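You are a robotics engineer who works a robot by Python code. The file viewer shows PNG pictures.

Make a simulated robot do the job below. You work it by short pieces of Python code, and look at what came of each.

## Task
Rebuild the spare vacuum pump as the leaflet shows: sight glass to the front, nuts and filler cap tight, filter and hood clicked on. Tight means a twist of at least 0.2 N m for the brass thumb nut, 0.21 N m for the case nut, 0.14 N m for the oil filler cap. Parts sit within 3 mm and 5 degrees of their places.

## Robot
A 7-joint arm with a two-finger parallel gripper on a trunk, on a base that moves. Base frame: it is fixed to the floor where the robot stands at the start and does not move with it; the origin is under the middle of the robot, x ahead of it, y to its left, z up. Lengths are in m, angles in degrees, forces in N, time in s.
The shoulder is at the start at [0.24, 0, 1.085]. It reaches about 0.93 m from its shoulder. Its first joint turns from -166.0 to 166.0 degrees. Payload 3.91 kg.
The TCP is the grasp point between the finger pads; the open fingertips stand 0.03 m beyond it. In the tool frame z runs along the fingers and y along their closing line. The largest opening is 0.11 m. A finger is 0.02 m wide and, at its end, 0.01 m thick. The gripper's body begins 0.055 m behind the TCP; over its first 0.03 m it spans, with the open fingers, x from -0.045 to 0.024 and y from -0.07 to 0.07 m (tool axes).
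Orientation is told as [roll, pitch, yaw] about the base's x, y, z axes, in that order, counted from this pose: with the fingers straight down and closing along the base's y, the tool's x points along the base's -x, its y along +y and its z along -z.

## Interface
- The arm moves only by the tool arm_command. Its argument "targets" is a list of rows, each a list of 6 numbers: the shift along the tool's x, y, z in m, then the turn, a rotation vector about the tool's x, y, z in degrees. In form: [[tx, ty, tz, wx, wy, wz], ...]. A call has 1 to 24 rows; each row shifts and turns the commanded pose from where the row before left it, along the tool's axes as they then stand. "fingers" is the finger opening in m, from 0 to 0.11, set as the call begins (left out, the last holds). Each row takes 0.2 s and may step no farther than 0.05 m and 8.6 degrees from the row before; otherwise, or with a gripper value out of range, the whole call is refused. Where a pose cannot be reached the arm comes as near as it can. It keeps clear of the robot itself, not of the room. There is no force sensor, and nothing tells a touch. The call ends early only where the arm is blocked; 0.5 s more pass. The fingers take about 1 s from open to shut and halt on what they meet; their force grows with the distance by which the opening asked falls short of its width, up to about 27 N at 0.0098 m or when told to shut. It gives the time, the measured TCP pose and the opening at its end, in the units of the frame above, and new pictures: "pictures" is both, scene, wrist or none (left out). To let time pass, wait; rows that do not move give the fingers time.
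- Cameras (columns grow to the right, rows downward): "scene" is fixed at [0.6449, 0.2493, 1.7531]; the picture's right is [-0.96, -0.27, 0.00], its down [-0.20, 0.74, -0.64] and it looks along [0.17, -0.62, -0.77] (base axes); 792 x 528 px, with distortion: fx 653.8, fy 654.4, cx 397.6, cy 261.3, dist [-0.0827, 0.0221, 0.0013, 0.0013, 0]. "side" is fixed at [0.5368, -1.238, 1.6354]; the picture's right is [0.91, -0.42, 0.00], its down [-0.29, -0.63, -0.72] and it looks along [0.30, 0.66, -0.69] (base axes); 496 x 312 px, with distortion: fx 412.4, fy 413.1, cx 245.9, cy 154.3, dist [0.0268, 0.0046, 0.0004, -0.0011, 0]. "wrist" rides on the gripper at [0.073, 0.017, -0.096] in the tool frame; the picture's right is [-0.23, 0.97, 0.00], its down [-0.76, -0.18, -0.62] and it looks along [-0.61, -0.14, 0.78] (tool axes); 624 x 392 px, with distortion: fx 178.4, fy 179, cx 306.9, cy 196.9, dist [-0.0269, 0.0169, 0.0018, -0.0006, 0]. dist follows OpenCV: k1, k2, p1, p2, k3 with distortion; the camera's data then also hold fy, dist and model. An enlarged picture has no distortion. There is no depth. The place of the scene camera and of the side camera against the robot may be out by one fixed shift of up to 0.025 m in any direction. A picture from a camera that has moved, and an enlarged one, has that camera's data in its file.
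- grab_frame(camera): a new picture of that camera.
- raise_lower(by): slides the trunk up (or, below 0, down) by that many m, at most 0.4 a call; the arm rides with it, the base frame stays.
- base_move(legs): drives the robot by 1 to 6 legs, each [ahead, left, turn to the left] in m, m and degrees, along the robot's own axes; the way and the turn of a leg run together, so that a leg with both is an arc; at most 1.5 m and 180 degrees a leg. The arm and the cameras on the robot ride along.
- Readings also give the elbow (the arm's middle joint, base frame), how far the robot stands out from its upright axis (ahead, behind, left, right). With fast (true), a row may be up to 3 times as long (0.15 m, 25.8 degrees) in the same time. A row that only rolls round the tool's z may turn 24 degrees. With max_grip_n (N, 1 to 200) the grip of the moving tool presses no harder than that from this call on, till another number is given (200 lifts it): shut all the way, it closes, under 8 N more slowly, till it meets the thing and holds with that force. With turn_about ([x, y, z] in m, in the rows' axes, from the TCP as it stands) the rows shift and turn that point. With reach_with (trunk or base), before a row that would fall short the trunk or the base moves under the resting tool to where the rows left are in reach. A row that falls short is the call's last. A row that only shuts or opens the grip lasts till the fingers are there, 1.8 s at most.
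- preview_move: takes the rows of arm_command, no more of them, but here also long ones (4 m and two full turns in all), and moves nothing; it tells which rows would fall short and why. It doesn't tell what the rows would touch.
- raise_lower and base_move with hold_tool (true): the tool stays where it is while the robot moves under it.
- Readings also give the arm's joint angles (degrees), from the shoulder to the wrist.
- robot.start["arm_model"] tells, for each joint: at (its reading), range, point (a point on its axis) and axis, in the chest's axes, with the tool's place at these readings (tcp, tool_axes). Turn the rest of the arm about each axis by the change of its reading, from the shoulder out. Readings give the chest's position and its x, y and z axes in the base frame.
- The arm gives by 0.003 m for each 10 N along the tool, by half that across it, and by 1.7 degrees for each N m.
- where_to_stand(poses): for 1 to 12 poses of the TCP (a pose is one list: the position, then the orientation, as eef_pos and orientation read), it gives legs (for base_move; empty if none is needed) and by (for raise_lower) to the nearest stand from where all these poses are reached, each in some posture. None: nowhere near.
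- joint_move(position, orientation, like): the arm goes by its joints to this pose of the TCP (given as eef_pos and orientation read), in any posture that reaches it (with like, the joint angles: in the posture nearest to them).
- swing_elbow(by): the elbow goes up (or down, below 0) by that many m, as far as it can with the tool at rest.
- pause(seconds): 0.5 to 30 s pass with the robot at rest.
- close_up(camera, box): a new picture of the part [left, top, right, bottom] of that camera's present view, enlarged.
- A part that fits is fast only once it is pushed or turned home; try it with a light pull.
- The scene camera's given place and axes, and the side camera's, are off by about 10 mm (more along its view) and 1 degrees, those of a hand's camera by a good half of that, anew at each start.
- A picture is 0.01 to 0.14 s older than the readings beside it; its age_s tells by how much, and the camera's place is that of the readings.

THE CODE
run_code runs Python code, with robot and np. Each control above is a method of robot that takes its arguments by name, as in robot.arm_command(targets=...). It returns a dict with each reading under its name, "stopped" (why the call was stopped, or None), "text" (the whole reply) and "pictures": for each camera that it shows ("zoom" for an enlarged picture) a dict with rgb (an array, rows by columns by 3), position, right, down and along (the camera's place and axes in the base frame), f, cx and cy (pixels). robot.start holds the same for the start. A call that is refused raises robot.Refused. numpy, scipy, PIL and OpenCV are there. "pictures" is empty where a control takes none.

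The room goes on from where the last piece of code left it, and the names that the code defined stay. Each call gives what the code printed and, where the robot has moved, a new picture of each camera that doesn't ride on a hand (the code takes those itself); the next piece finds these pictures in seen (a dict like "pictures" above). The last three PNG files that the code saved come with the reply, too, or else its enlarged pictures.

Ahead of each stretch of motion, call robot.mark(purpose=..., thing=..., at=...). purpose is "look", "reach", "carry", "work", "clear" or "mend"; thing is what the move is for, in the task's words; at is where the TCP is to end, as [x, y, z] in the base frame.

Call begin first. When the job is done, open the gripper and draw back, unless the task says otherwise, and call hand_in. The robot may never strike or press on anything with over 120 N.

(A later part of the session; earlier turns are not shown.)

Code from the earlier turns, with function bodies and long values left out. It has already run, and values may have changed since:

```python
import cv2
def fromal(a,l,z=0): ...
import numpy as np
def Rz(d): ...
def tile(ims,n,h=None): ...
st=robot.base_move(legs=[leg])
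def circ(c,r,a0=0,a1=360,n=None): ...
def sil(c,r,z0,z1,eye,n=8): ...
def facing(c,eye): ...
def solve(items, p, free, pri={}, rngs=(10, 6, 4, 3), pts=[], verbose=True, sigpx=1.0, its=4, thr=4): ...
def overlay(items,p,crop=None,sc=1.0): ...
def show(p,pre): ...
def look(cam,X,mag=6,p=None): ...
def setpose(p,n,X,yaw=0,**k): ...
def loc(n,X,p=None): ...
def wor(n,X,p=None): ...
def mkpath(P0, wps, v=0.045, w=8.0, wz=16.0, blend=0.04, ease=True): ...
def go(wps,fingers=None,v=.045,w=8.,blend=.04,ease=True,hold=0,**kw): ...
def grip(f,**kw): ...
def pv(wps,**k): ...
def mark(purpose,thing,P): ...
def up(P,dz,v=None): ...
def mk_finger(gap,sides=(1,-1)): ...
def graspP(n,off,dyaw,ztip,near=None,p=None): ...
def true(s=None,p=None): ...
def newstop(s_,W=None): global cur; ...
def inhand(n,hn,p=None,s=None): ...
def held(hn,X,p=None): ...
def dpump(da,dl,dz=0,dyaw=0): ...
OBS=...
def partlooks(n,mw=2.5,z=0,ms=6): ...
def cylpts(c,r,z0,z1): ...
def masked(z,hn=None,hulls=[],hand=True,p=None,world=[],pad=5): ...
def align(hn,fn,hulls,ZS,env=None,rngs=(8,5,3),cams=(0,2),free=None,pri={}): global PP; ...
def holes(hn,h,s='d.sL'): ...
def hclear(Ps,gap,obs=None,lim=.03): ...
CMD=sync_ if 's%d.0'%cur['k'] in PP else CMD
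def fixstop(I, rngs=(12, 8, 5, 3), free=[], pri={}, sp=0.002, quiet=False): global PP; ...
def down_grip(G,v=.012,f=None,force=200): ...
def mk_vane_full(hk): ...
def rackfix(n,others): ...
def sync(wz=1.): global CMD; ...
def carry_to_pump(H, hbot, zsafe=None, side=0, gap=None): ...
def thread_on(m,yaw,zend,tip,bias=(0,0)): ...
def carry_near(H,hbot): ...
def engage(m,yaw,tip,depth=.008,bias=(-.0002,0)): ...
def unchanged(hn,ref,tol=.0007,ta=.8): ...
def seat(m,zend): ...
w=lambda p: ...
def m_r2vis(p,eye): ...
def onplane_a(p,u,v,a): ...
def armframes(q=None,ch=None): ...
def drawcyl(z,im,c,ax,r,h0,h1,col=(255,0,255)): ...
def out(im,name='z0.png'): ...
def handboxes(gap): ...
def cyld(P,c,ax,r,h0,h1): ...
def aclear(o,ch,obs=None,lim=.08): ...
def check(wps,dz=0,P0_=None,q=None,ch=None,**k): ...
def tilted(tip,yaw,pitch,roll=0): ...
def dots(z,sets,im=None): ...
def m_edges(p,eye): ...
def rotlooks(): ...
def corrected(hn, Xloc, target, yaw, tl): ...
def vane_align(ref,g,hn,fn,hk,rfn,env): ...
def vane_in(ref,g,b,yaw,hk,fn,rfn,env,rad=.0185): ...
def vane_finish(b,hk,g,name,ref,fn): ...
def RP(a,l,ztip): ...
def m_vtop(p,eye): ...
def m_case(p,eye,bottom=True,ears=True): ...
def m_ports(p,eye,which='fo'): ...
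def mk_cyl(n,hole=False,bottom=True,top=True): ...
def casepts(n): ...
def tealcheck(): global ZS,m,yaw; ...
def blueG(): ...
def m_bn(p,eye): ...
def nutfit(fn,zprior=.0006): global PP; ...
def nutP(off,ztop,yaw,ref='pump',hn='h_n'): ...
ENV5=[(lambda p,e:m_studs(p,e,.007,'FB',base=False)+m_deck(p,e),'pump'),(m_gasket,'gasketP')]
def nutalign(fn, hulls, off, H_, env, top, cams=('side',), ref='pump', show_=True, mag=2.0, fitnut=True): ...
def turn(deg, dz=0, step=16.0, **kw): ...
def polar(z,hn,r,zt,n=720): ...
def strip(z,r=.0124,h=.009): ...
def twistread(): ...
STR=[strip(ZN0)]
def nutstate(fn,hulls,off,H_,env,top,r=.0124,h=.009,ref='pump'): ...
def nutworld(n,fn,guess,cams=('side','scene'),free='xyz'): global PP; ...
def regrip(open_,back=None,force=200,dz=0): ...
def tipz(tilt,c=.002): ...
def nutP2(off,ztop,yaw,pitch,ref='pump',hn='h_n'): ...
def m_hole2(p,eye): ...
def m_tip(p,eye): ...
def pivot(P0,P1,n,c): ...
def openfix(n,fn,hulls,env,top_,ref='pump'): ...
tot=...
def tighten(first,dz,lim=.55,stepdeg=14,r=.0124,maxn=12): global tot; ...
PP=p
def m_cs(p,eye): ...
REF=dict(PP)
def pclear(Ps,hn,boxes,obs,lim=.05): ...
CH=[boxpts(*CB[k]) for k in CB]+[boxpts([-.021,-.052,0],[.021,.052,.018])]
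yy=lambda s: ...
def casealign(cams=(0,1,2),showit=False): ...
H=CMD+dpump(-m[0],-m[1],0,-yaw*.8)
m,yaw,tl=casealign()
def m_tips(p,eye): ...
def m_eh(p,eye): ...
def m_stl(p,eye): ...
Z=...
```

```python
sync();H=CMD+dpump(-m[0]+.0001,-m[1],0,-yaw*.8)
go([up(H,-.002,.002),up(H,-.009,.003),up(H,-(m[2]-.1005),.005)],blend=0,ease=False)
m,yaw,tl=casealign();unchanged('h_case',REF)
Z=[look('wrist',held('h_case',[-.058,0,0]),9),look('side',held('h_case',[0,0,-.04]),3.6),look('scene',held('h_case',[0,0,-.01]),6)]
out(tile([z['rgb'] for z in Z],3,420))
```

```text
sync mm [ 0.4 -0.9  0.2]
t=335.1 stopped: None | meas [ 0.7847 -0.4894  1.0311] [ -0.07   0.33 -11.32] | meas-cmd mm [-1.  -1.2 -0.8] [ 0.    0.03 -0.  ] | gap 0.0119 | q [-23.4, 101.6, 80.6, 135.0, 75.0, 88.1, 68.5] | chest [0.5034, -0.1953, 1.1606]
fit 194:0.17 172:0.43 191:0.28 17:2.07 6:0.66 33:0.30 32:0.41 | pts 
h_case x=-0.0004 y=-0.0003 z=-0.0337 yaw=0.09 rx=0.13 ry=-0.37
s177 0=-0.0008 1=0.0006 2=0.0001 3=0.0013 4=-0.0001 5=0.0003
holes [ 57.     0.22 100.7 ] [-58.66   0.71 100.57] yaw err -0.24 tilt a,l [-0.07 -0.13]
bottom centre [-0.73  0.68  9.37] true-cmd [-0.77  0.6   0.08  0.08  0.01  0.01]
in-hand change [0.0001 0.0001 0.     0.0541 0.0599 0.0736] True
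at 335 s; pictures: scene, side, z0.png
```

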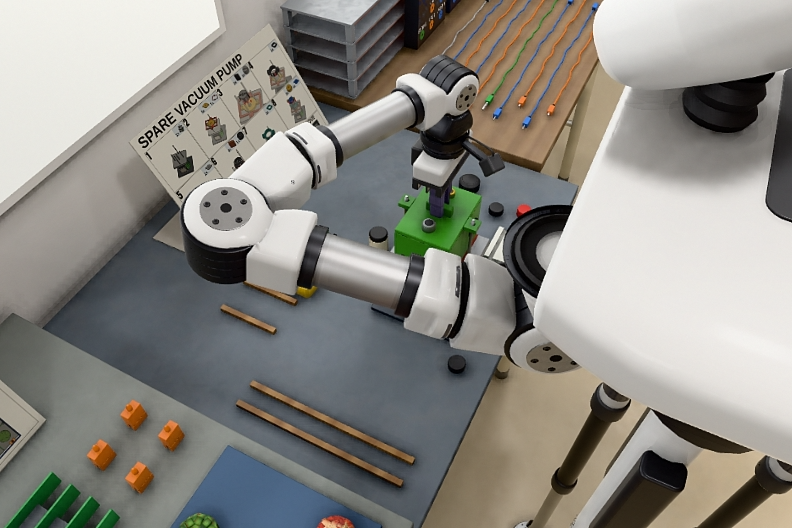

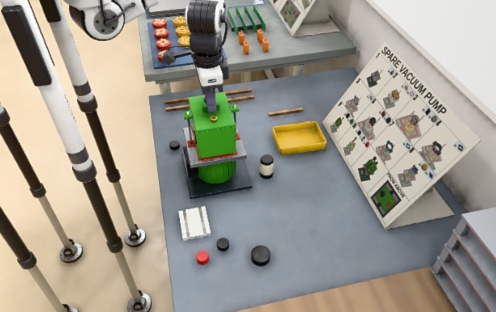

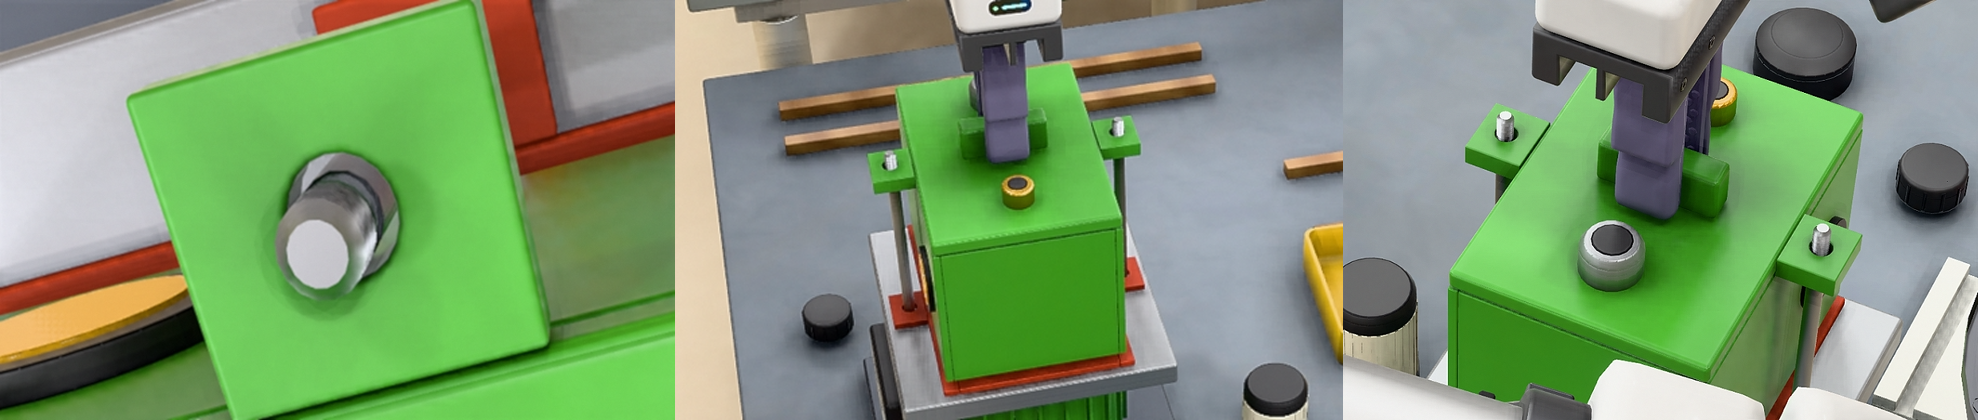

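```python
sync();H=CMD+dpump(-m[0]*.7,-m[1]*.7,0,0)
go([up(H,-(m[2]-.0950),.003)],blend=0,ease=False)
m,yaw,tl=casealign();unchanged('h_case',REF)
Z=[look('wrist',held('h_case',[-.058,0,0]),5),look('side',held('h_case',[0,-.03,-.08]),7)]
out(tile([z['rgb'] for z in Z],2,520))
```

```text
sync mm [-0.8  0.6  0.1]
t=335.7 stopped: None | meas [ 0.7853 -0.4901  1.0274] [ -0.03   0.27 -11.3 ] | meas-cmd mm [-0.1 -2.1  1.1] [ 0.04 -0.03  0.02] | gap 0.0119 | q [-23.2, 101.4, 81.4, 135.0, 75.7, 87.9, 68.5] | chest [0.5034, -0.1953, 1.1606]
fit 195:0.20 170:0.42 191:0.39 17:2.10 10:0.40 31:0.31 33:0.54 | pts 
h_case x=-0.0004 y=-0.0003 z=-0.0337 yaw=0.09 rx=0.21 ry=-0.38
s178 0=0.0000 1=-0.0008 2=0.0015 3=0.0011 4=-0.0008 5=-0.0008
holes [57.76 -0.92 96.62] [-57.9   -0.32  96.38] yaw err -0.30 tilt a,l [-0.12 -0.21]
bottom centre [ 0.13 -0.29  5.24] true-cmd [ 0.01 -0.78  1.45  0.07 -0.03 -0.04]
in-hand change [0.0001 0.0001 0.     0.0522 0.1353 0.0858] True
at 336 s; pictures: scene, side, z0.png
```

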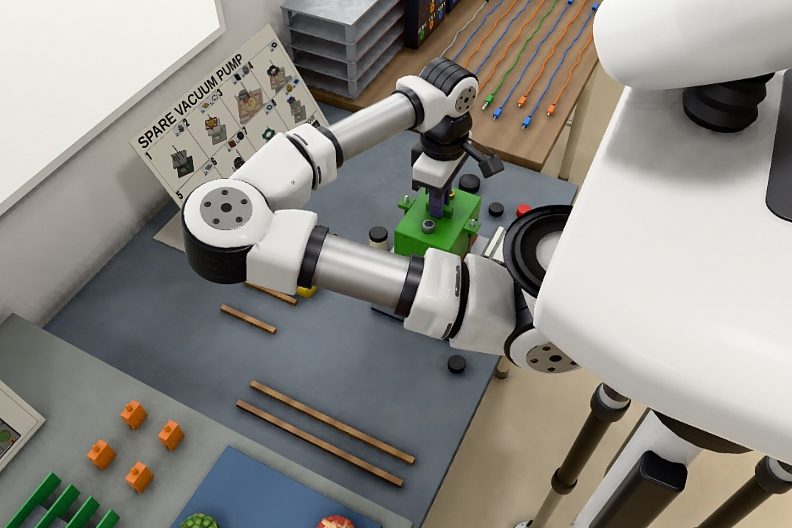

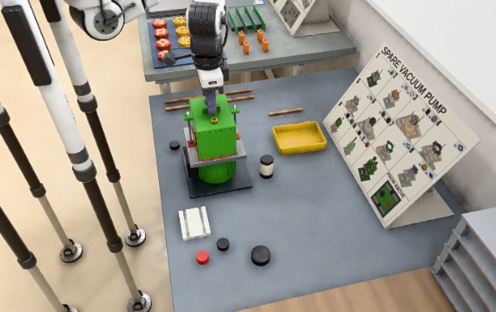

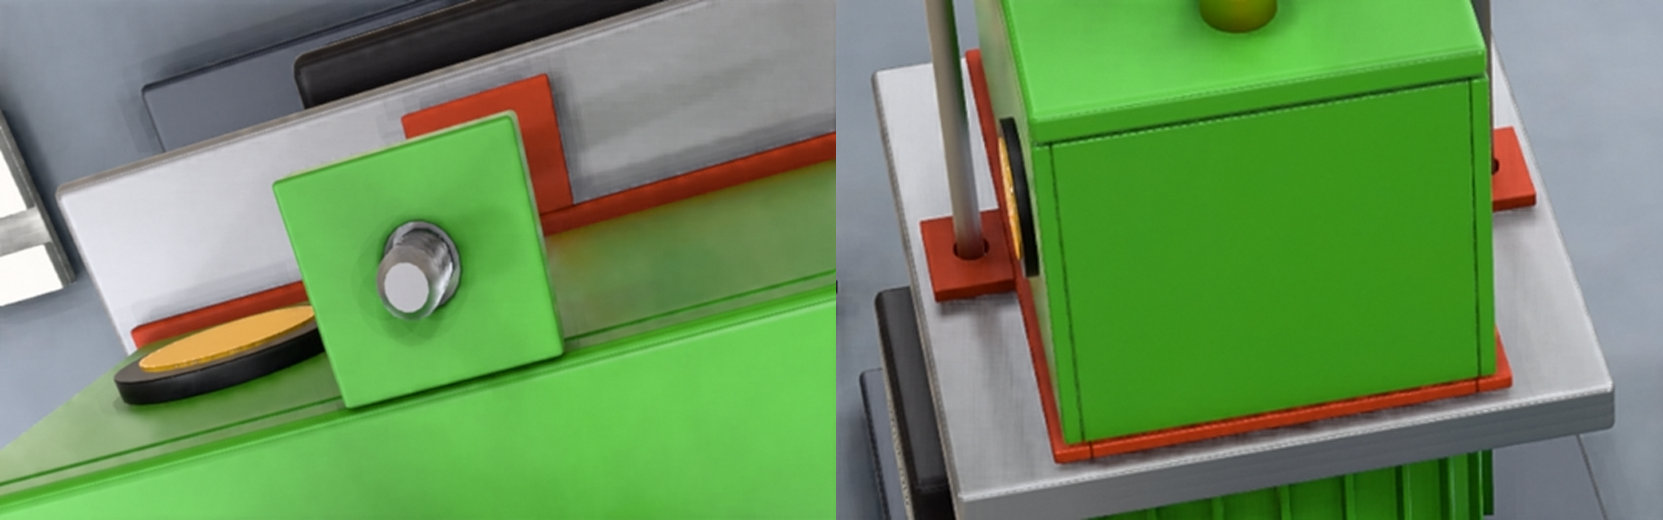

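```python
t,R=held('h_case',[0,0,0]),None
setpose(PP,'caseP',t,PP['pump.yaw']+yaw);OBS['case']=casepts('caseP')
m_cn=mk_cyl('cn');m_rc=mk_cyl('rc');m_fi=mk_cyl('fi');m_ho=mk_cyl('ho')
G=graspP('cnut1',(0,0),0,PP['table.z']+.0045);G[5]=140
a=up(CMD,.03);a2=CMD*.85+G*.15;a2[2]=1.075;m_=CMD*.45+G*.55;m_[2]=1.04;b_=G.copy();b_[2]=G[2]+.09
wps=[a2,m_,b_,up(G,.04),up(G,.02,.02)]
check(wps,P0_=a,blend=.03);hclear(mkpath(a,wps,v=.008,blend=.03),.046)
Z=[look(c,wor('cnut1',[0,0,-.009]),m) for c,m in(('side',7),('scene',7))]
out(tile(overlay([(z,f,n) for z in Z for f,n in((m_cn,'cnut1'),(m_rc,'red'),(m_ho,'hood'))],PP),2,550),'z0.png')
```

```text
arm {}
  err 0.0000 qmin [-23. 102.  77.  95.  68.  59. -86.] qmax [ 27. 115. 120. 133.  79.  90.  65.] end [ 27. 102. 120.  95.  79.  59. -86.]
hand clearance {'case': (0.0169, 'tip+1')}
at 336 s; pictures: z0.png
```

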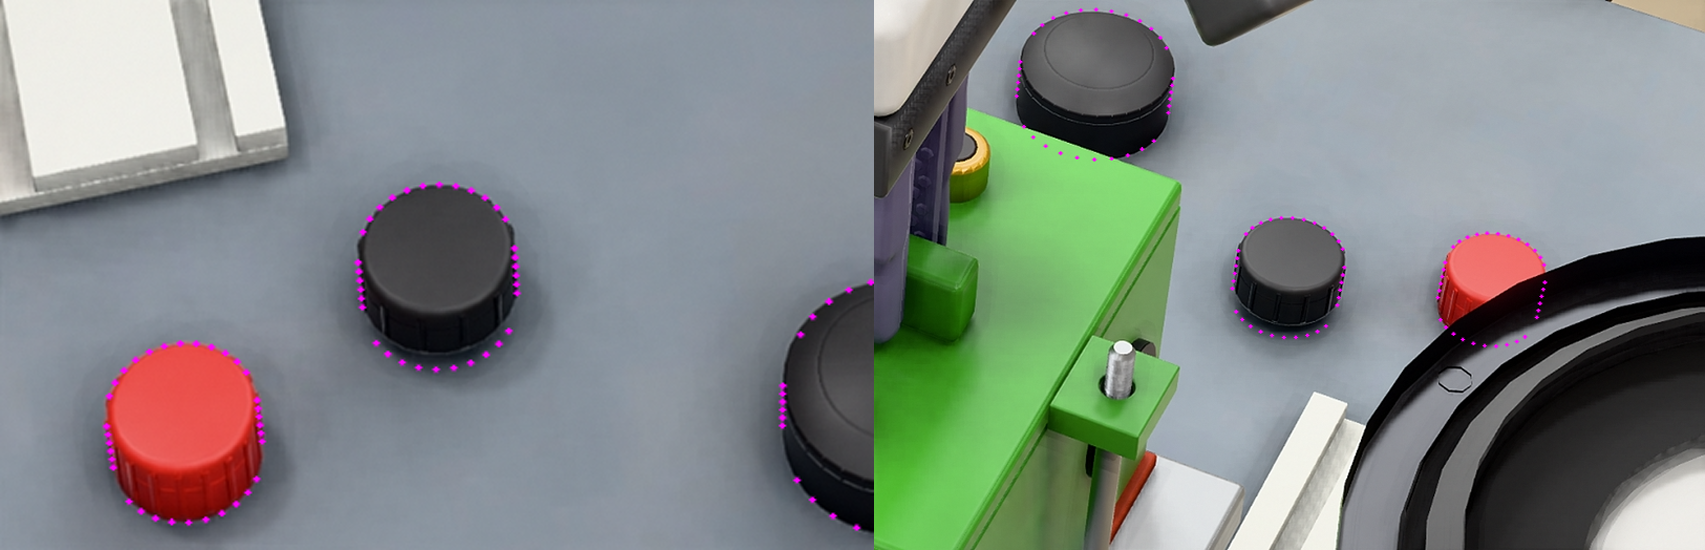

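```python
mark('clear','case',a);grip(.026,quiet=True);go([up(CMD,.03,.02)],quiet=True,ease=False)
mark('reach','case nut',G);go(wps,fingers=.046,blend=.03);assert not st['stopped']
PP['cn.k']=.014
def m_cn2(p,eye):
    r=p['cn.r'];fa=facing((0,0),eye)
    return [circ([0,0,-.0004],r-p['cn.bv'],fa+105,fa+255,14),circ([0,0,-p['cn.k']],r-.0004,fa-60,fa+60,10)]+sil((0,0),r,-p['cn.k']+.001,-.002,eye,5)
ZP=partlooks('cnut1',4.5,-.007,7)
out(tile(overlay([(z,m_cn2,'cnut1') for z in ZP]+[(z,mk_finger(cur['gap']),'h_f') for z in ZP],PP),3,420))
```

```text
t=342.1 stopped: None | meas [ 0.7112 -0.7263  0.8342] [ -0.11  -0.18 140.22] | meas-cmd mm [ 1.  -1.4 -1.4] [-0.11 -0.18  0.22] | gap 0.0458 | q [23.2, 94.5, 112.2, 94.6, 86.8, 67.7, -86.9] | chest [0.5033, -0.195, 1.1601]
at 342 s; pictures: scene, side, z0.png
```

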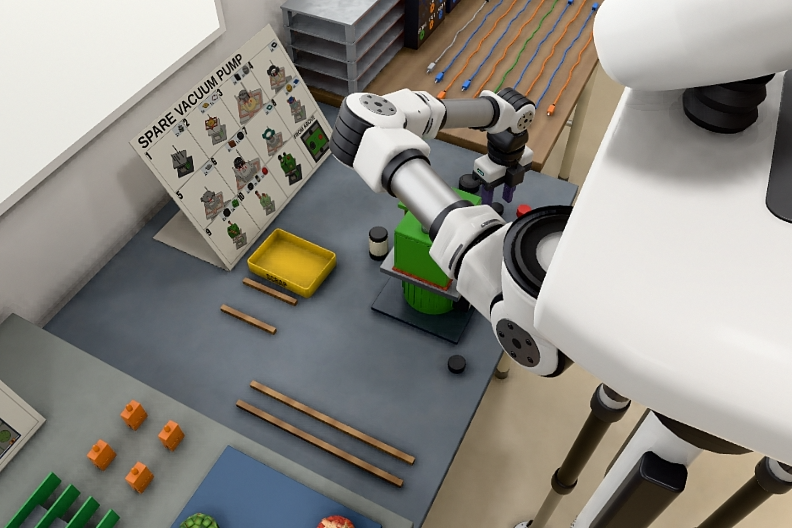

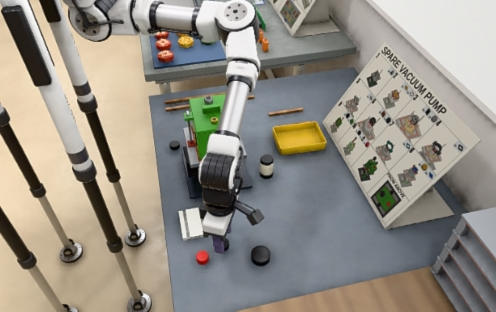

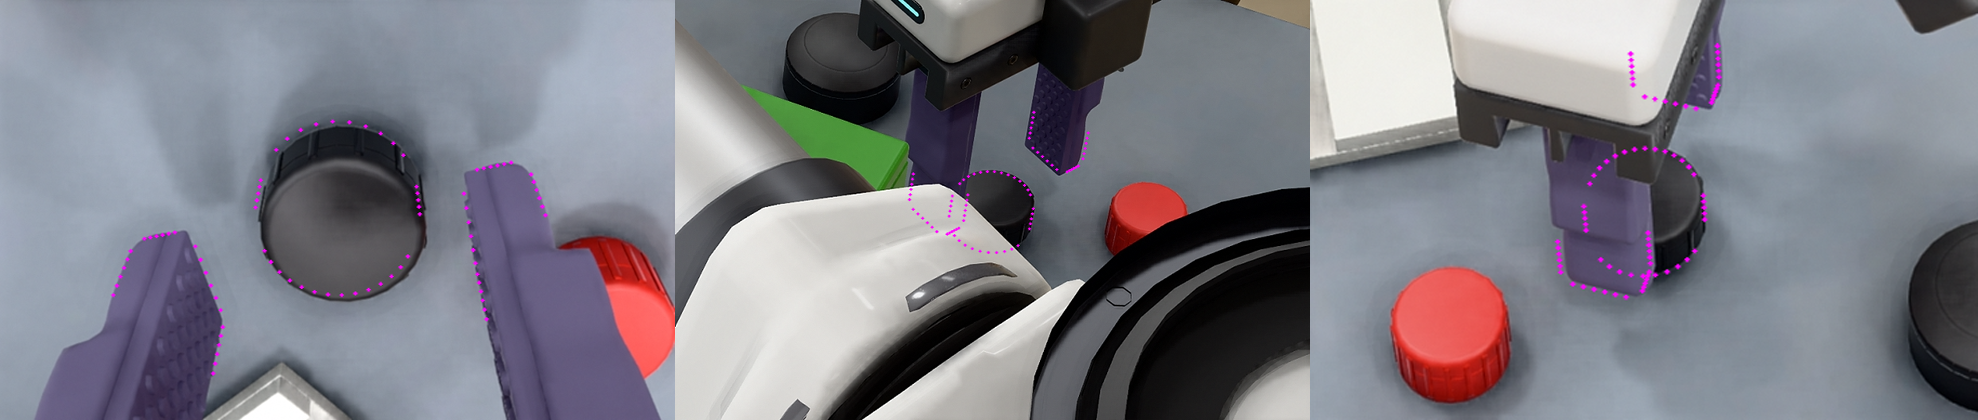

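```python
zn=masked(look('wrist',wor('cnut1',[0,0,-.007]),6),pad=3)
I=[(zn,m_cn2,'cnut1'),(ZP[2],mk_finger(cur['gap']),'h_f',.7),(masked(ZP[2],pad=2),m_cn2,'cnut1')]
fixstop(I,free=['cn.k','cn.bv'],pri={'cn.k':(.014,.001),'cn.bv':(.001,.0004)});print(PP['cn.k'],PP['cn.bv'],np.round((true()-CMD)*[1e3,1e3,1e3,1,1,1],2))
o1=overlay(I[:1],PP)
assert np.abs(true()-CMD)[:3].max()<.003
sync();G=graspP('cnut1',(0,0),0,PP['table.z']+.0045);G[5]=CMD[5]
down_grip(G,v=.008)
inhand('cnut1','h_n');setp_=[PP.__setitem__('h_n.'+k,0.) for k in('yaw','rx','ry')];show(PP,'h_n')
I=nutfit(m_cn2);out(tile(o1+overlay(I,PP),2,520))
```

```text
fit 34:0.30 37:0.42 13:0.42 | pts 
0.013825204289708225 0.0005542212088368473 [ 1.29  0.12 -0.88 -0.1  -0.18  0.22]
sync mm [ 1.3  0.1 -0.9]
t=344.2 stopped: None | meas [ 0.7102 -0.7269  0.8162] [ -0.    -0.18 140.21] | meas-cmd mm [ 0.  -2.   0.6] [-0.   -0.18  0.21] | gap 0.0289 | q [23.9, 92.9, 113.5, 93.6, 88.2, 66.5, -87.1] | chest [0.5043, -0.1945, 1.1593]
h_n x=0.0000 y=0.0000 z=-0.0162 yaw=0.00 rx=0.00 ry=0.00
fit 21:0.55 | pts 
h_n x=-0.0002 y=-0.0000 z=-0.0166 yaw=0.00 rx=0.00 ry=0.00
at 344 s; pictures: scene, side, z0.png
```

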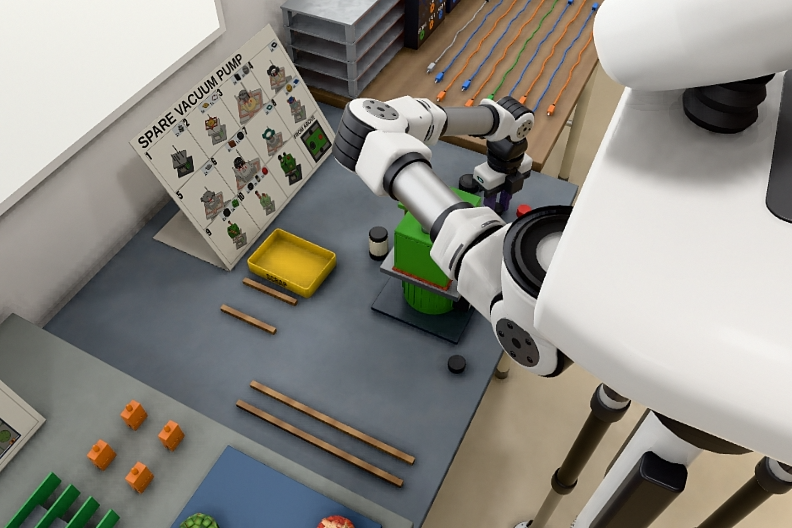

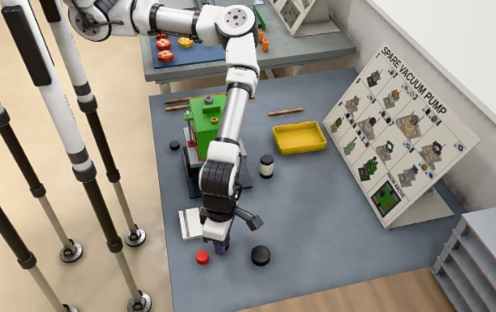

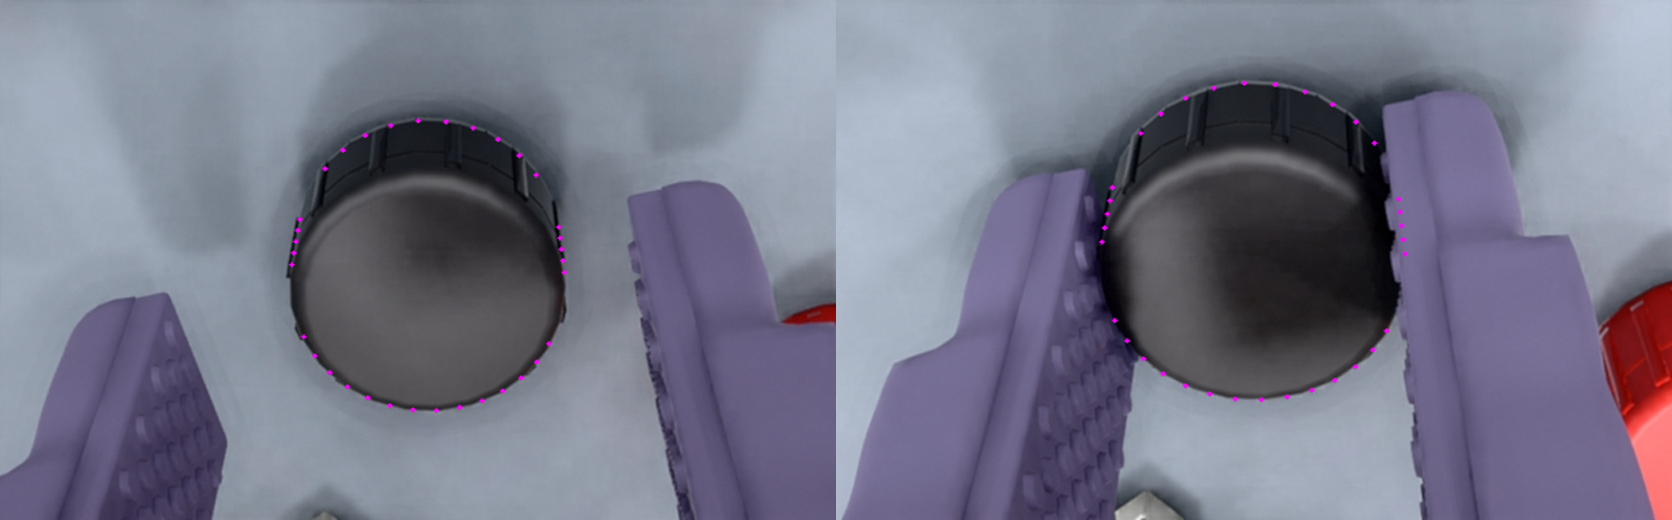

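```python
OFF=(PP['d.sF'],0);HN=.0183
H=nutP(OFF,.1092+.004+HN,222)
yy=lambda s:CMD[5]+(H[5]-CMD[5])*s
wps=[up(CMD,.04,.022),np.r_[fromal(.87,-.55,.97),0,0,yy(.3)],np.r_[fromal(.925,-.45,1.075),0,0,yy(.7)],np.r_[H[:2],H[2]+.03,H[3:]],up(H,.010,.02),up(H,0,.006)]
Ps=mkpath(CMD,[w[:6] for w in wps],v=.005,blend=.035);check(wps,blend=.035);hclear(Ps,.03);pv(wps,blend=.035)
hclear([H+[0,0,-.017,0,0,y] for y in range(0,360,10)],.040,lim=.03)
```

```text
arm {'studs': (0.073, 'fore2'), 'case': (0.052, 'fore2')}
  err 0.0000 qmin [ -28.   94.   86.   95.   60.   67. -147.] qmax [ 23. 124. 113. 127.  88.  78. -87.] end [ -27.  123.   90.  127.   63.   71. -147.]
hand clearance {'case': (0.0109, 'tip-1'), 'studs': (0.0145, 'tip-1')}
16 rows; every row is in reach
hand clearance {'studs': (0.0168, 'tip-1'), 'case': (0.0046, 'tip-1')}
at 344 s; pictures: scene, side
```

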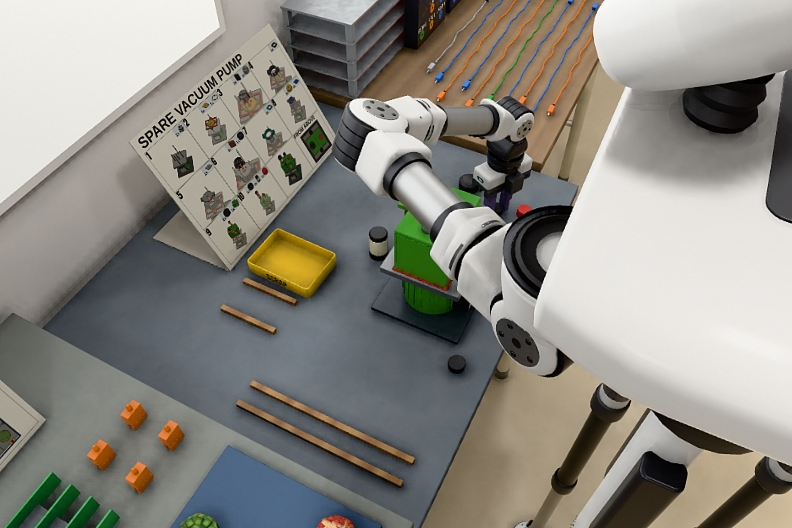

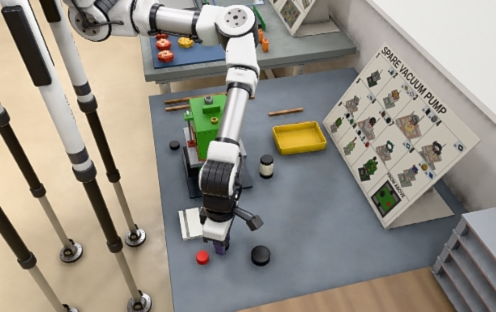

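```python
H=nutP(OFF,.1092+.004+HN,232)
wps=[up(CMD,.04,.022),np.r_[fromal(.87,-.55,.97),0,0,yy(.3)],np.r_[fromal(.925,-.45,1.075),0,0,yy(.7)],np.r_[H[:2],H[2]+.03,H[3:]],up(H,.010,.02),up(H,0,.006)]
mark('carry','case nut',up(H,-.013));go(wps,blend=.035);assert not st['stopped']
CNH=[cylpts([0,0],.0155,0,-HN)]
X=held('h_n',[0,0,-.012]);zw=look('wrist',wor('caseP',[.04,0,-.01]),2.0);zn=look('wrist',X,6);zf=[look(c,X+[0,0,-.01],5) for c in('side','scene')]
out(tile(overlay([(z,m_cs,'caseP') for z in[zw]+zf]+[(z,m_cn2,'h_n') for z in[zw,zn]+zf]+[(z,m_tips,'pump') for z in[zw,zn]+zf],PP),2,520))
```

```text
t=348.1 stopped: None | meas [ 0.8399 -0.5012  1.0473] [ -0.05   0.21 231.9 ] | meas-cmd mm [-1.8 -1.5  1.5] [-0.05  0.21 -0.1 ] | gap 0.0289 | q [-26.2, 110.3, 84.3, 126.6, 70.3, 82.7, -162.5] | chest [0.5043, -0.1945, 1.1588]
at 348 s; pictures: scene, side, z0.png
```

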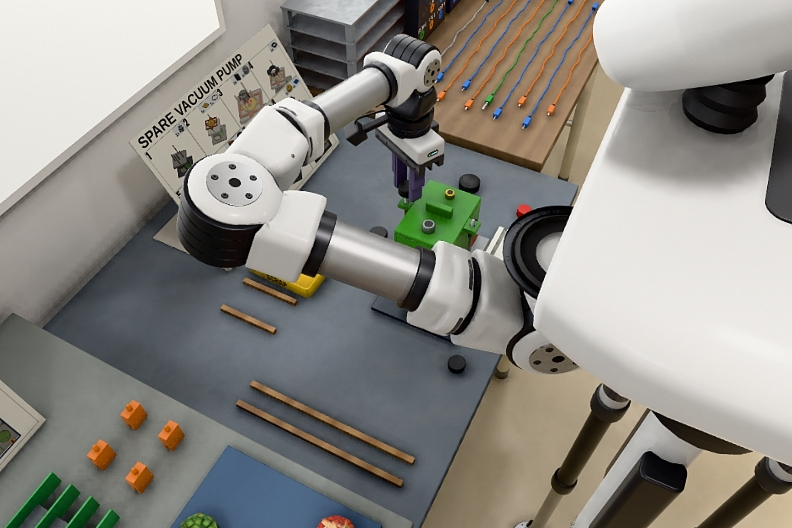

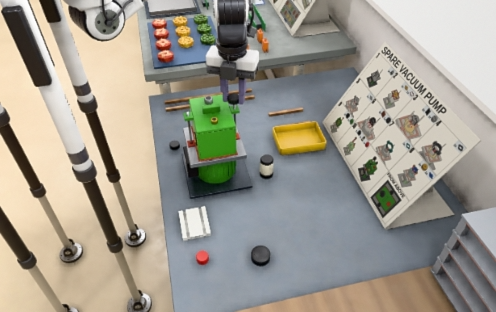

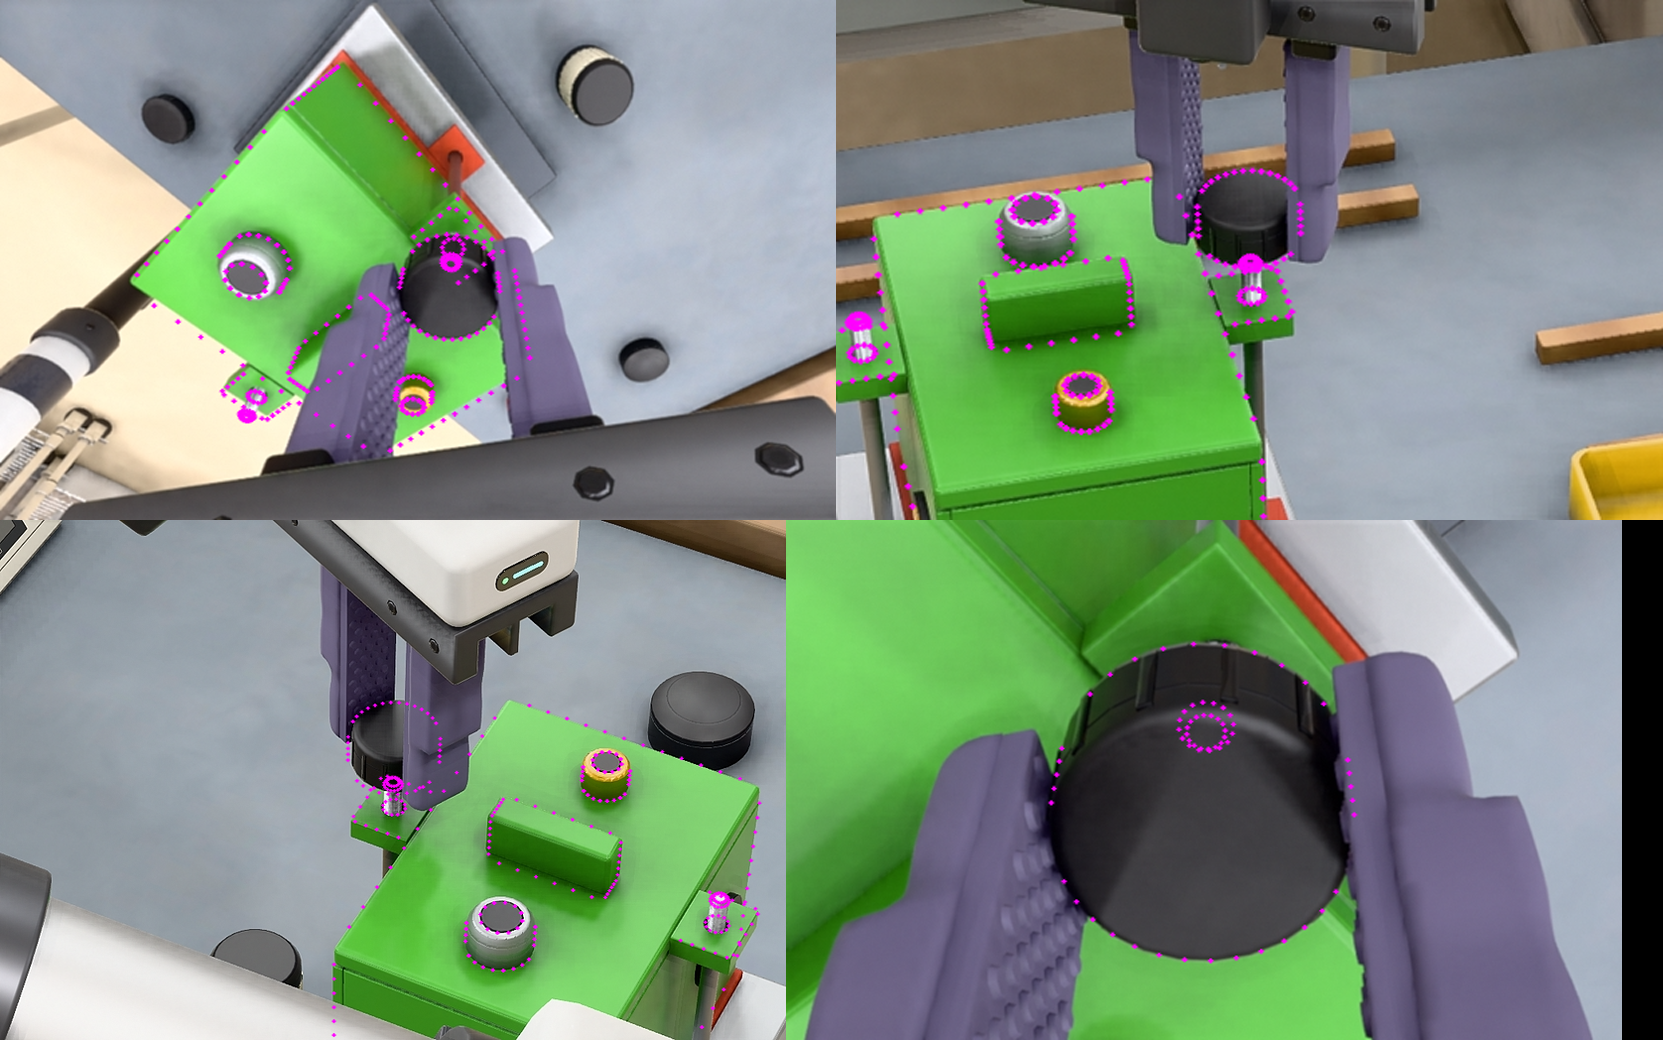

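```python
Zc=[masked(look(c,wor('caseP',[0,0,-.03]),m),'h_n',CNH) for c,m in(('side',4),('scene',4.6))]
PP=solve([(z,m_cs,'caseP') for z in Zc],PP,['caseP.x','caseP.y','caseP.z','caseP.yaw'],rngs=(5,3));print('case in pump frame',np.round(1e3*loc('pump',wor('caseP',[0,0,0])),2),PP['caseP.yaw']-PP['pump.yaw'])
def topalign(fn,hulls,tgt,H_,cams=('side','scene'),extra=[],show_=False,fitz=True,wmask=[]):
    # held round part against a point of the pump (pump frame), with the case as the reference
    X=held('h_n',[0,0,-H_/2]);zw=look('wrist',(wor('caseP',[0,0,-.01])*.4+wor('pump',[tgt[0],tgt[1],.086])*.6),2.0);zn=look('wrist',held('h_n',[0,0,-min(H_/2,.01)]),5);zf=[look(c,X,6) for c in cams]
    I=[(masked(zw,'h_n',hulls,world=wmask),m_cs,'caseP')]+[(masked(zw,'h_n',hulls),f,n) for f,n in extra]+[(masked(zn,pad=3),fn,'h_n')]+[(masked(z,pad=2),fn,'h_n') for z in zf]+[(z,mk_finger(cur['gap']),'h_f',.5) for z in zf]
    fr=['h_n.x','h_n.y','h_n.z'];fixstop(I,free=fr,pri={k:(PP[k],.0004) for k in fr},rngs=(10,6,4,3));show(PP,'h_n')
    b=loc('pump',held('h_n',[0,0,-H_]))-[tgt[0],tgt[1],0];print('bottom vs target mm',np.round(b*1e3,2),'true-cmd',np.round((true()-CMD)*[1e3,1e3,1e3,1,1,1],2))
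    if show_: out(tile(overlay([(zw,m_cs,'caseP')]+[(z,fn,'h_n') for z in[zn]+zf],PP),2,420))
    return b
b=topalign(m_cn2,CNH,OFF,HN)
Z=[look(c,held('h_n',[0,0,-.018]),14) for c in('side','scene')]
def m_stl2(p,eye): return [c for g in(1,-1) for c in sil((g*p['d.sF'],0),.003,.098,.107,eye,5)]
out(tile(overlay([(z,m_cn2,'h_n') for z in Z]+[(z,m_stl2,'pump') for z in Z],PP),2,520))
```

```text
fit 249:0.38 208:0.56 | pts 
case in pump frame [-0.07 -0.47 96.51] -0.17435213984252051
fit 156:0.40 21:0.45 16:0.08 7:0.09 39:0.53 42:0.27 | pts 
h_n x=-0.0002 y=-0.0000 z=-0.0166 yaw=0.00 rx=0.00 ry=0.00
bottom vs target mm [ -1.04  -0.52 114.31] true-cmd [-1.13 -0.41  1.12 -0.06  0.17 -0.11]
at 348 s; pictures: z0.png
```

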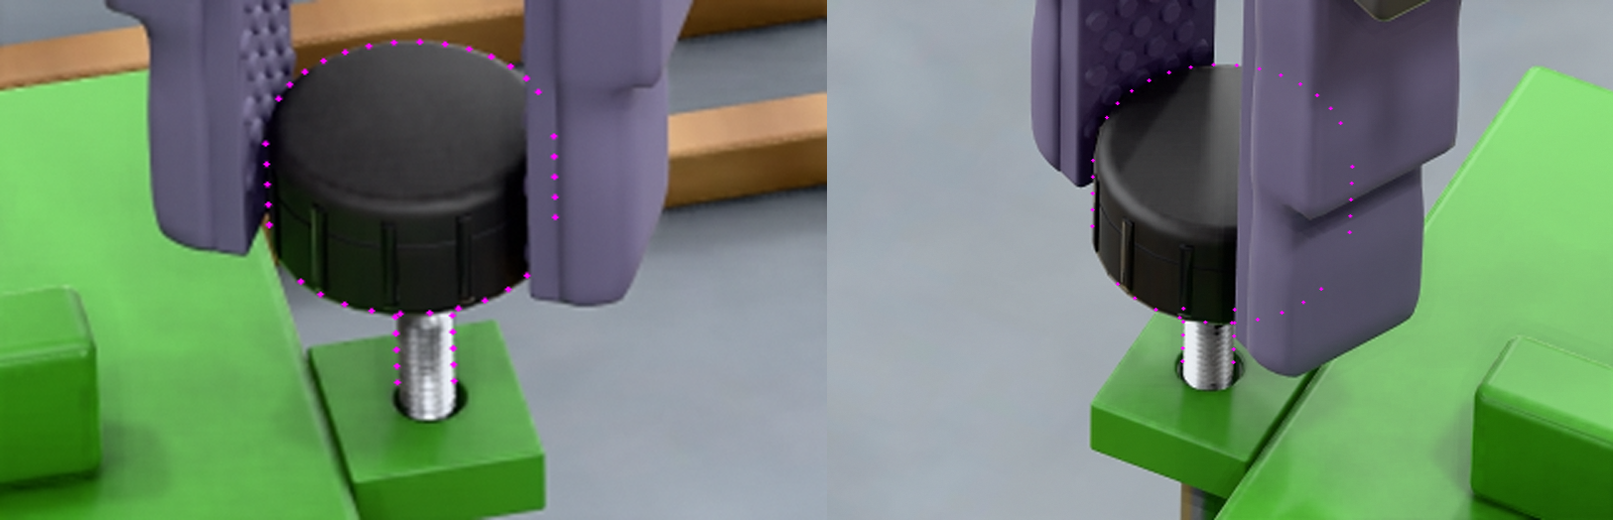

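```python
sync();H=CMD+dpump(-b[0]*.85,-b[1]*.85,0)
go([up(H,-.003,.002),up(H,-(b[2]-.1055),.003)],blend=0,ease=False,quiet=True)
b=topalign(m_cn2,CNH,OFF,HN)
assert b[2]<.1068
sync();H=CMD+dpump(-b[0]*.5,-b[1]*.5,0)
go([up(H,-(b[2]-.0997),.003)],blend=0,ease=False,quiet=True)
b=topalign(m_cn2,CNH,OFF,HN)
Z=[look(c,held('h_n',[0,0,-.018]),12) for c in('side','scene')]
out(tile(overlay([(z,m_cn2,'h_n') for z in Z],PP),2,480))
```

```text
sync mm [-1.1 -0.4  1.1]
fit 137:0.36 21:0.41 17:0.15 7:0.22 42:0.49 42:0.28 | pts 
h_n x=-0.0002 y=-0.0001 z=-0.0167 yaw=0.00 rx=0.00 ry=0.00
bottom vs target mm [ -0.48  -0.06 105.16] true-cmd [-0.33  0.05 -0.31 -0.03  0.27 -0.09]
sync mm [-0.3  0.1 -0.3]
fit 127:0.36 21:0.34 16:0.26 6:0.80 42:0.54 42:0.34 | pts 
h_n x=-0.0002 y=-0.0000 z=-0.0167 yaw=0.00 rx=0.00 ry=0.00
bottom vs target mm [  0.09   0.07 101.  ] true-cmd [ 0.29  0.05  1.36  0.04  0.23 -0.12]
at 350 s; pictures: scene, side, z0.png
```

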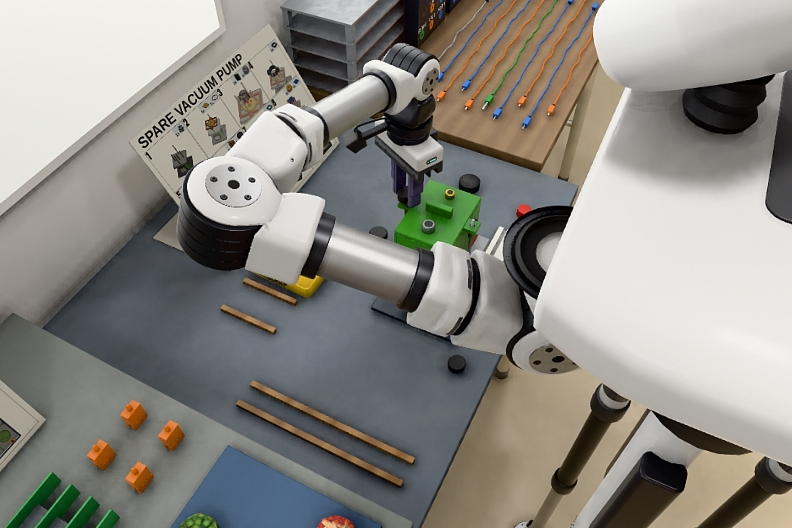

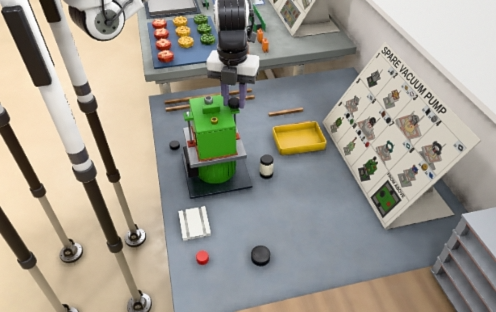

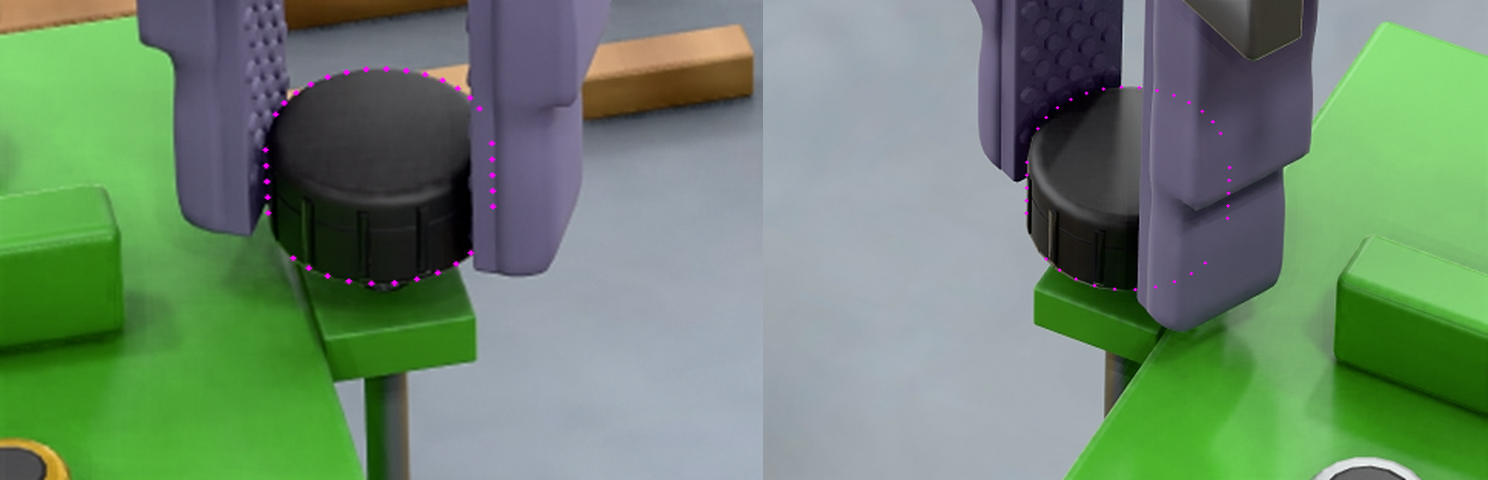

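```python
mark('work','case nut',CMD);STR.clear()
def cstrip(r=.0149,h=.012):
    z=look('wrist',held('h_n',[0,0,-.006]),5);s=strip(z,r,h);STR.append(np.clip((s/255.)**.5*300,0,255).astype(np.uint8))
def cstate(fn=None,hulls=None,H_=None,r=.0149):
    b=topalign(fn or m_cn2,hulls or CNH,OFF,H_ or HN,cams=());cstrip(r);print('  tot',tot,'twist',np.round(twistread(),2),'q7',st['joint angles'][6],'gap',st['finger_gap'],st['stopped']);return b
cstrip();print(st['joint angles'][6])
turn(328,step=22,quiet=True);tot=328;b=cstate()
out(np.vstack(STR))
```

```text
-162.7
fit 155:0.42 20:0.35 | pts 
h_n x=-0.0002 y=-0.0000 z=-0.0168 yaw=0.00 rx=0.00 ry=0.00
bottom vs target mm [-0.04 -0.02 99.76] true-cmd [ 0.44  0.08  0.16 -0.1   0.03  0.29]
  tot 328 twist [0.09 0.4 ] q7 160.7 gap 0.0289 None
at 353 s; pictures: scene, side, z0.png
```

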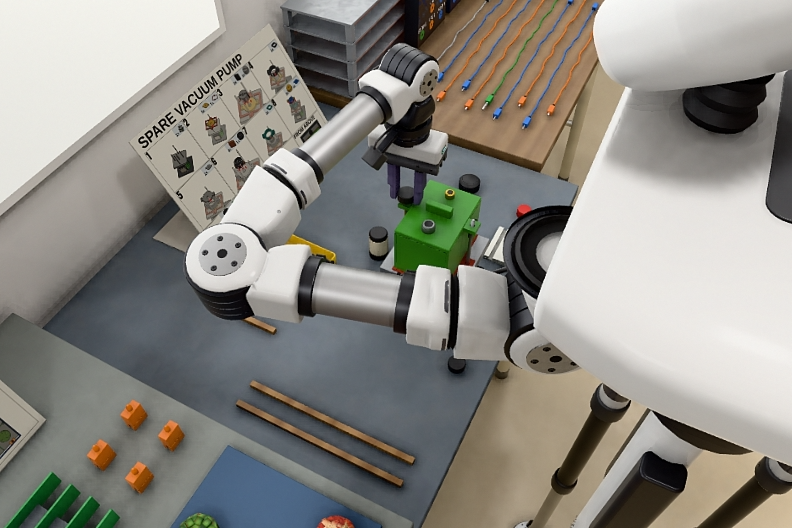

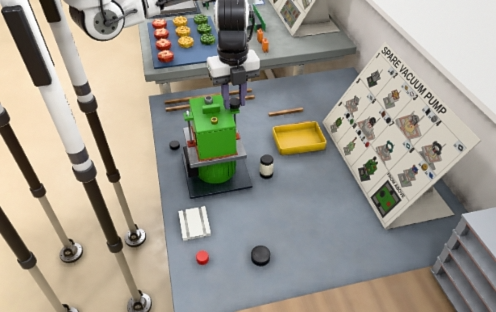

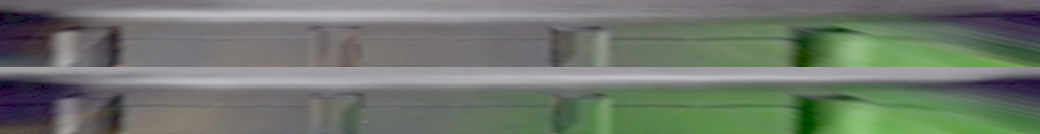

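```python
def shift(a,b,per=30):
    def g(s):
        x=s[25:60].astype(float).mean(2);e=np.abs(np.diff(cv2.GaussianBlur(x,(0,0),2),axis=1)).mean(0)[150:900];e=cv2.GaussianBlur(e[None],(0,0),10)[0];return e-e.mean()
    A,B=g(a),g(b);L=np.arange(-per*4,per*4);c=[np.dot(A[130:-130],B[130+k:len(B)-130+k]) for k in L];return L[int(np.argmax(c))]/8.
for i in range(3):
    regrip(.039,back=328);assert not st['stopped'];cstrip()
    turn(328,dz=-.0009,step=22,quiet=True);tot+=328
    b=cstate();s=shift(STR[-2],STR[-1]);print('  slip',s)
    if st['stopped'] or abs(s)>2.5 or np.mean(twistread())>.5: break
out(np.vstack(STR[2:]))
```

```text
fit 150:0.73 20:0.33 | pts 
h_n x=0.0000 y=-0.0001 z=-0.0167 yaw=0.00 rx=0.00 ry=0.00
bottom vs target mm [-0.   -0.24 99.13] true-cmd [ 0.44  0.07  0.31  0.05  0.01 -0.03]
  tot 656 twist [-0.14  0.  ] q7 161.0 gap 0.0288 None
  slip 0.0
fit 147:0.43 20:0.20 | pts 
h_n x=0.0002 y=-0.0002 z=-0.0165 yaw=0.00 rx=0.00 ry=0.00
bottom vs target mm [ 0.04 -0.26 97.92] true-cmd [ 0.61  0.26 -0.14 -0.07 -0.09  0.14]
  tot 984 twist [0.11 0.1 ] q7 161.0 gap 0.0286 None
  slip 0.375
fit 146:0.57 21:0.33 | pts 
h_n x=0.0000 y=-0.0000 z=-0.0168 yaw=0.00 rx=0.00 ry=0.00
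bottom vs target mm [ 0.05 -0.16 97.12] true-cmd [0.44 0.09 0.23 0.01 0.07 0.2 ]
  tot 1312 twist [0.09 0.2 ] q7 160.8 gap 0.0288 None
  slip 0.375
at 379 s; pictures: scene, side, z0.png
```

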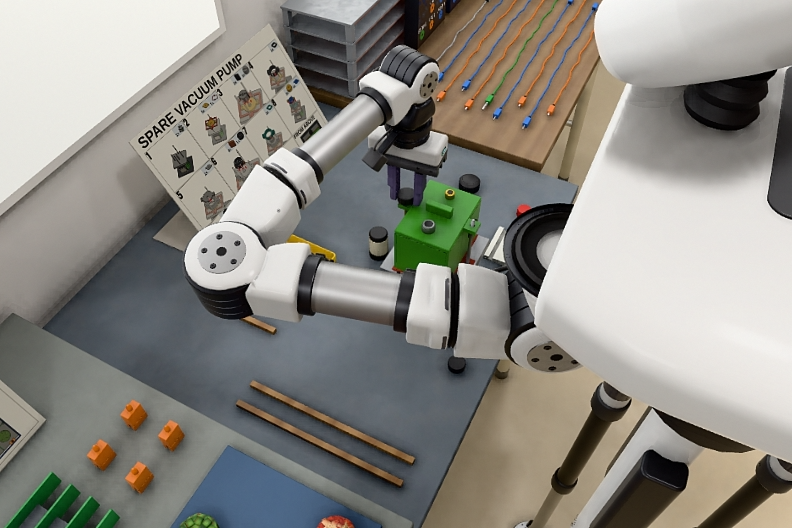

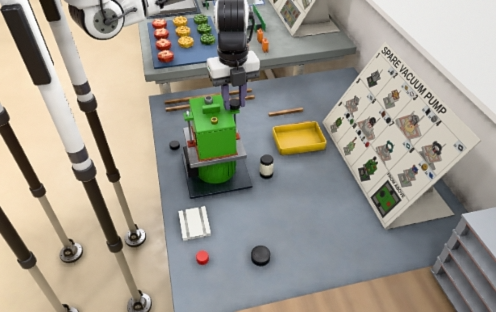

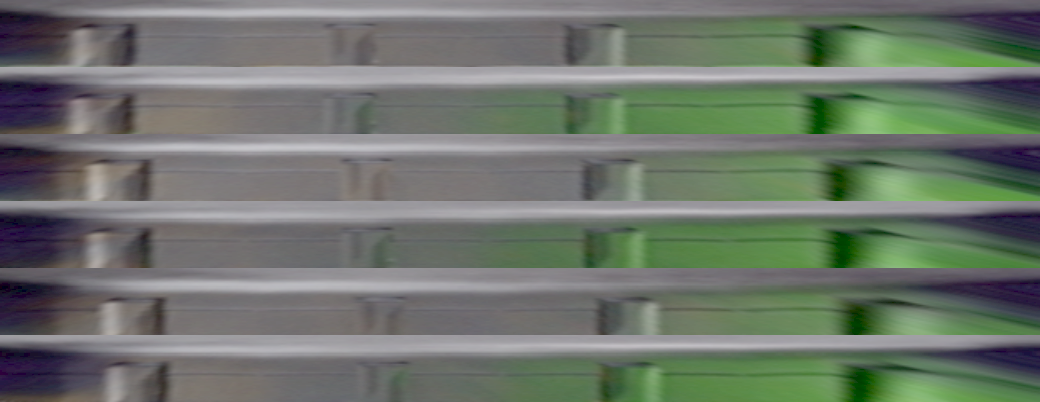

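```python
def tighten(first,dz,lim=.62,stepdeg=12,r=.0149,per=30,maxn=14,h=.012):
    global tot
    cstrip(r,h);turn(first,dz=dz,step=20,quiet=True);tot+=first;stuck=0
    for i in range(maxn):
        tw=twistread();cstrip(r,h);s=shift(STR[-2],STR[-1],per);print(tot,'twist',np.round(tw,2),'slip',s,'q7',st['joint angles'][6],'gap',st['finger_gap'],st['stopped'])
        stuck=stuck+1 if (i and s>stepdeg*.7) else 0
        if np.mean(tw)>lim or stuck>=2 or st['stopped'] or st['joint angles'][6]+stepdeg>166: break
        turn(stepdeg,step=12,quiet=True);tot+=stepdeg
regrip(.039,back=290);assert not st['stopped'];n0=len(STR)
tighten(160,-.0004)
out(np.vstack(STR[n0:]))
```

```text
1472 twist [0.68 0.6 ] slip 0.25 q7 31.0 gap 0.0288 None
at 385 s; pictures: scene, side, z0.png
```

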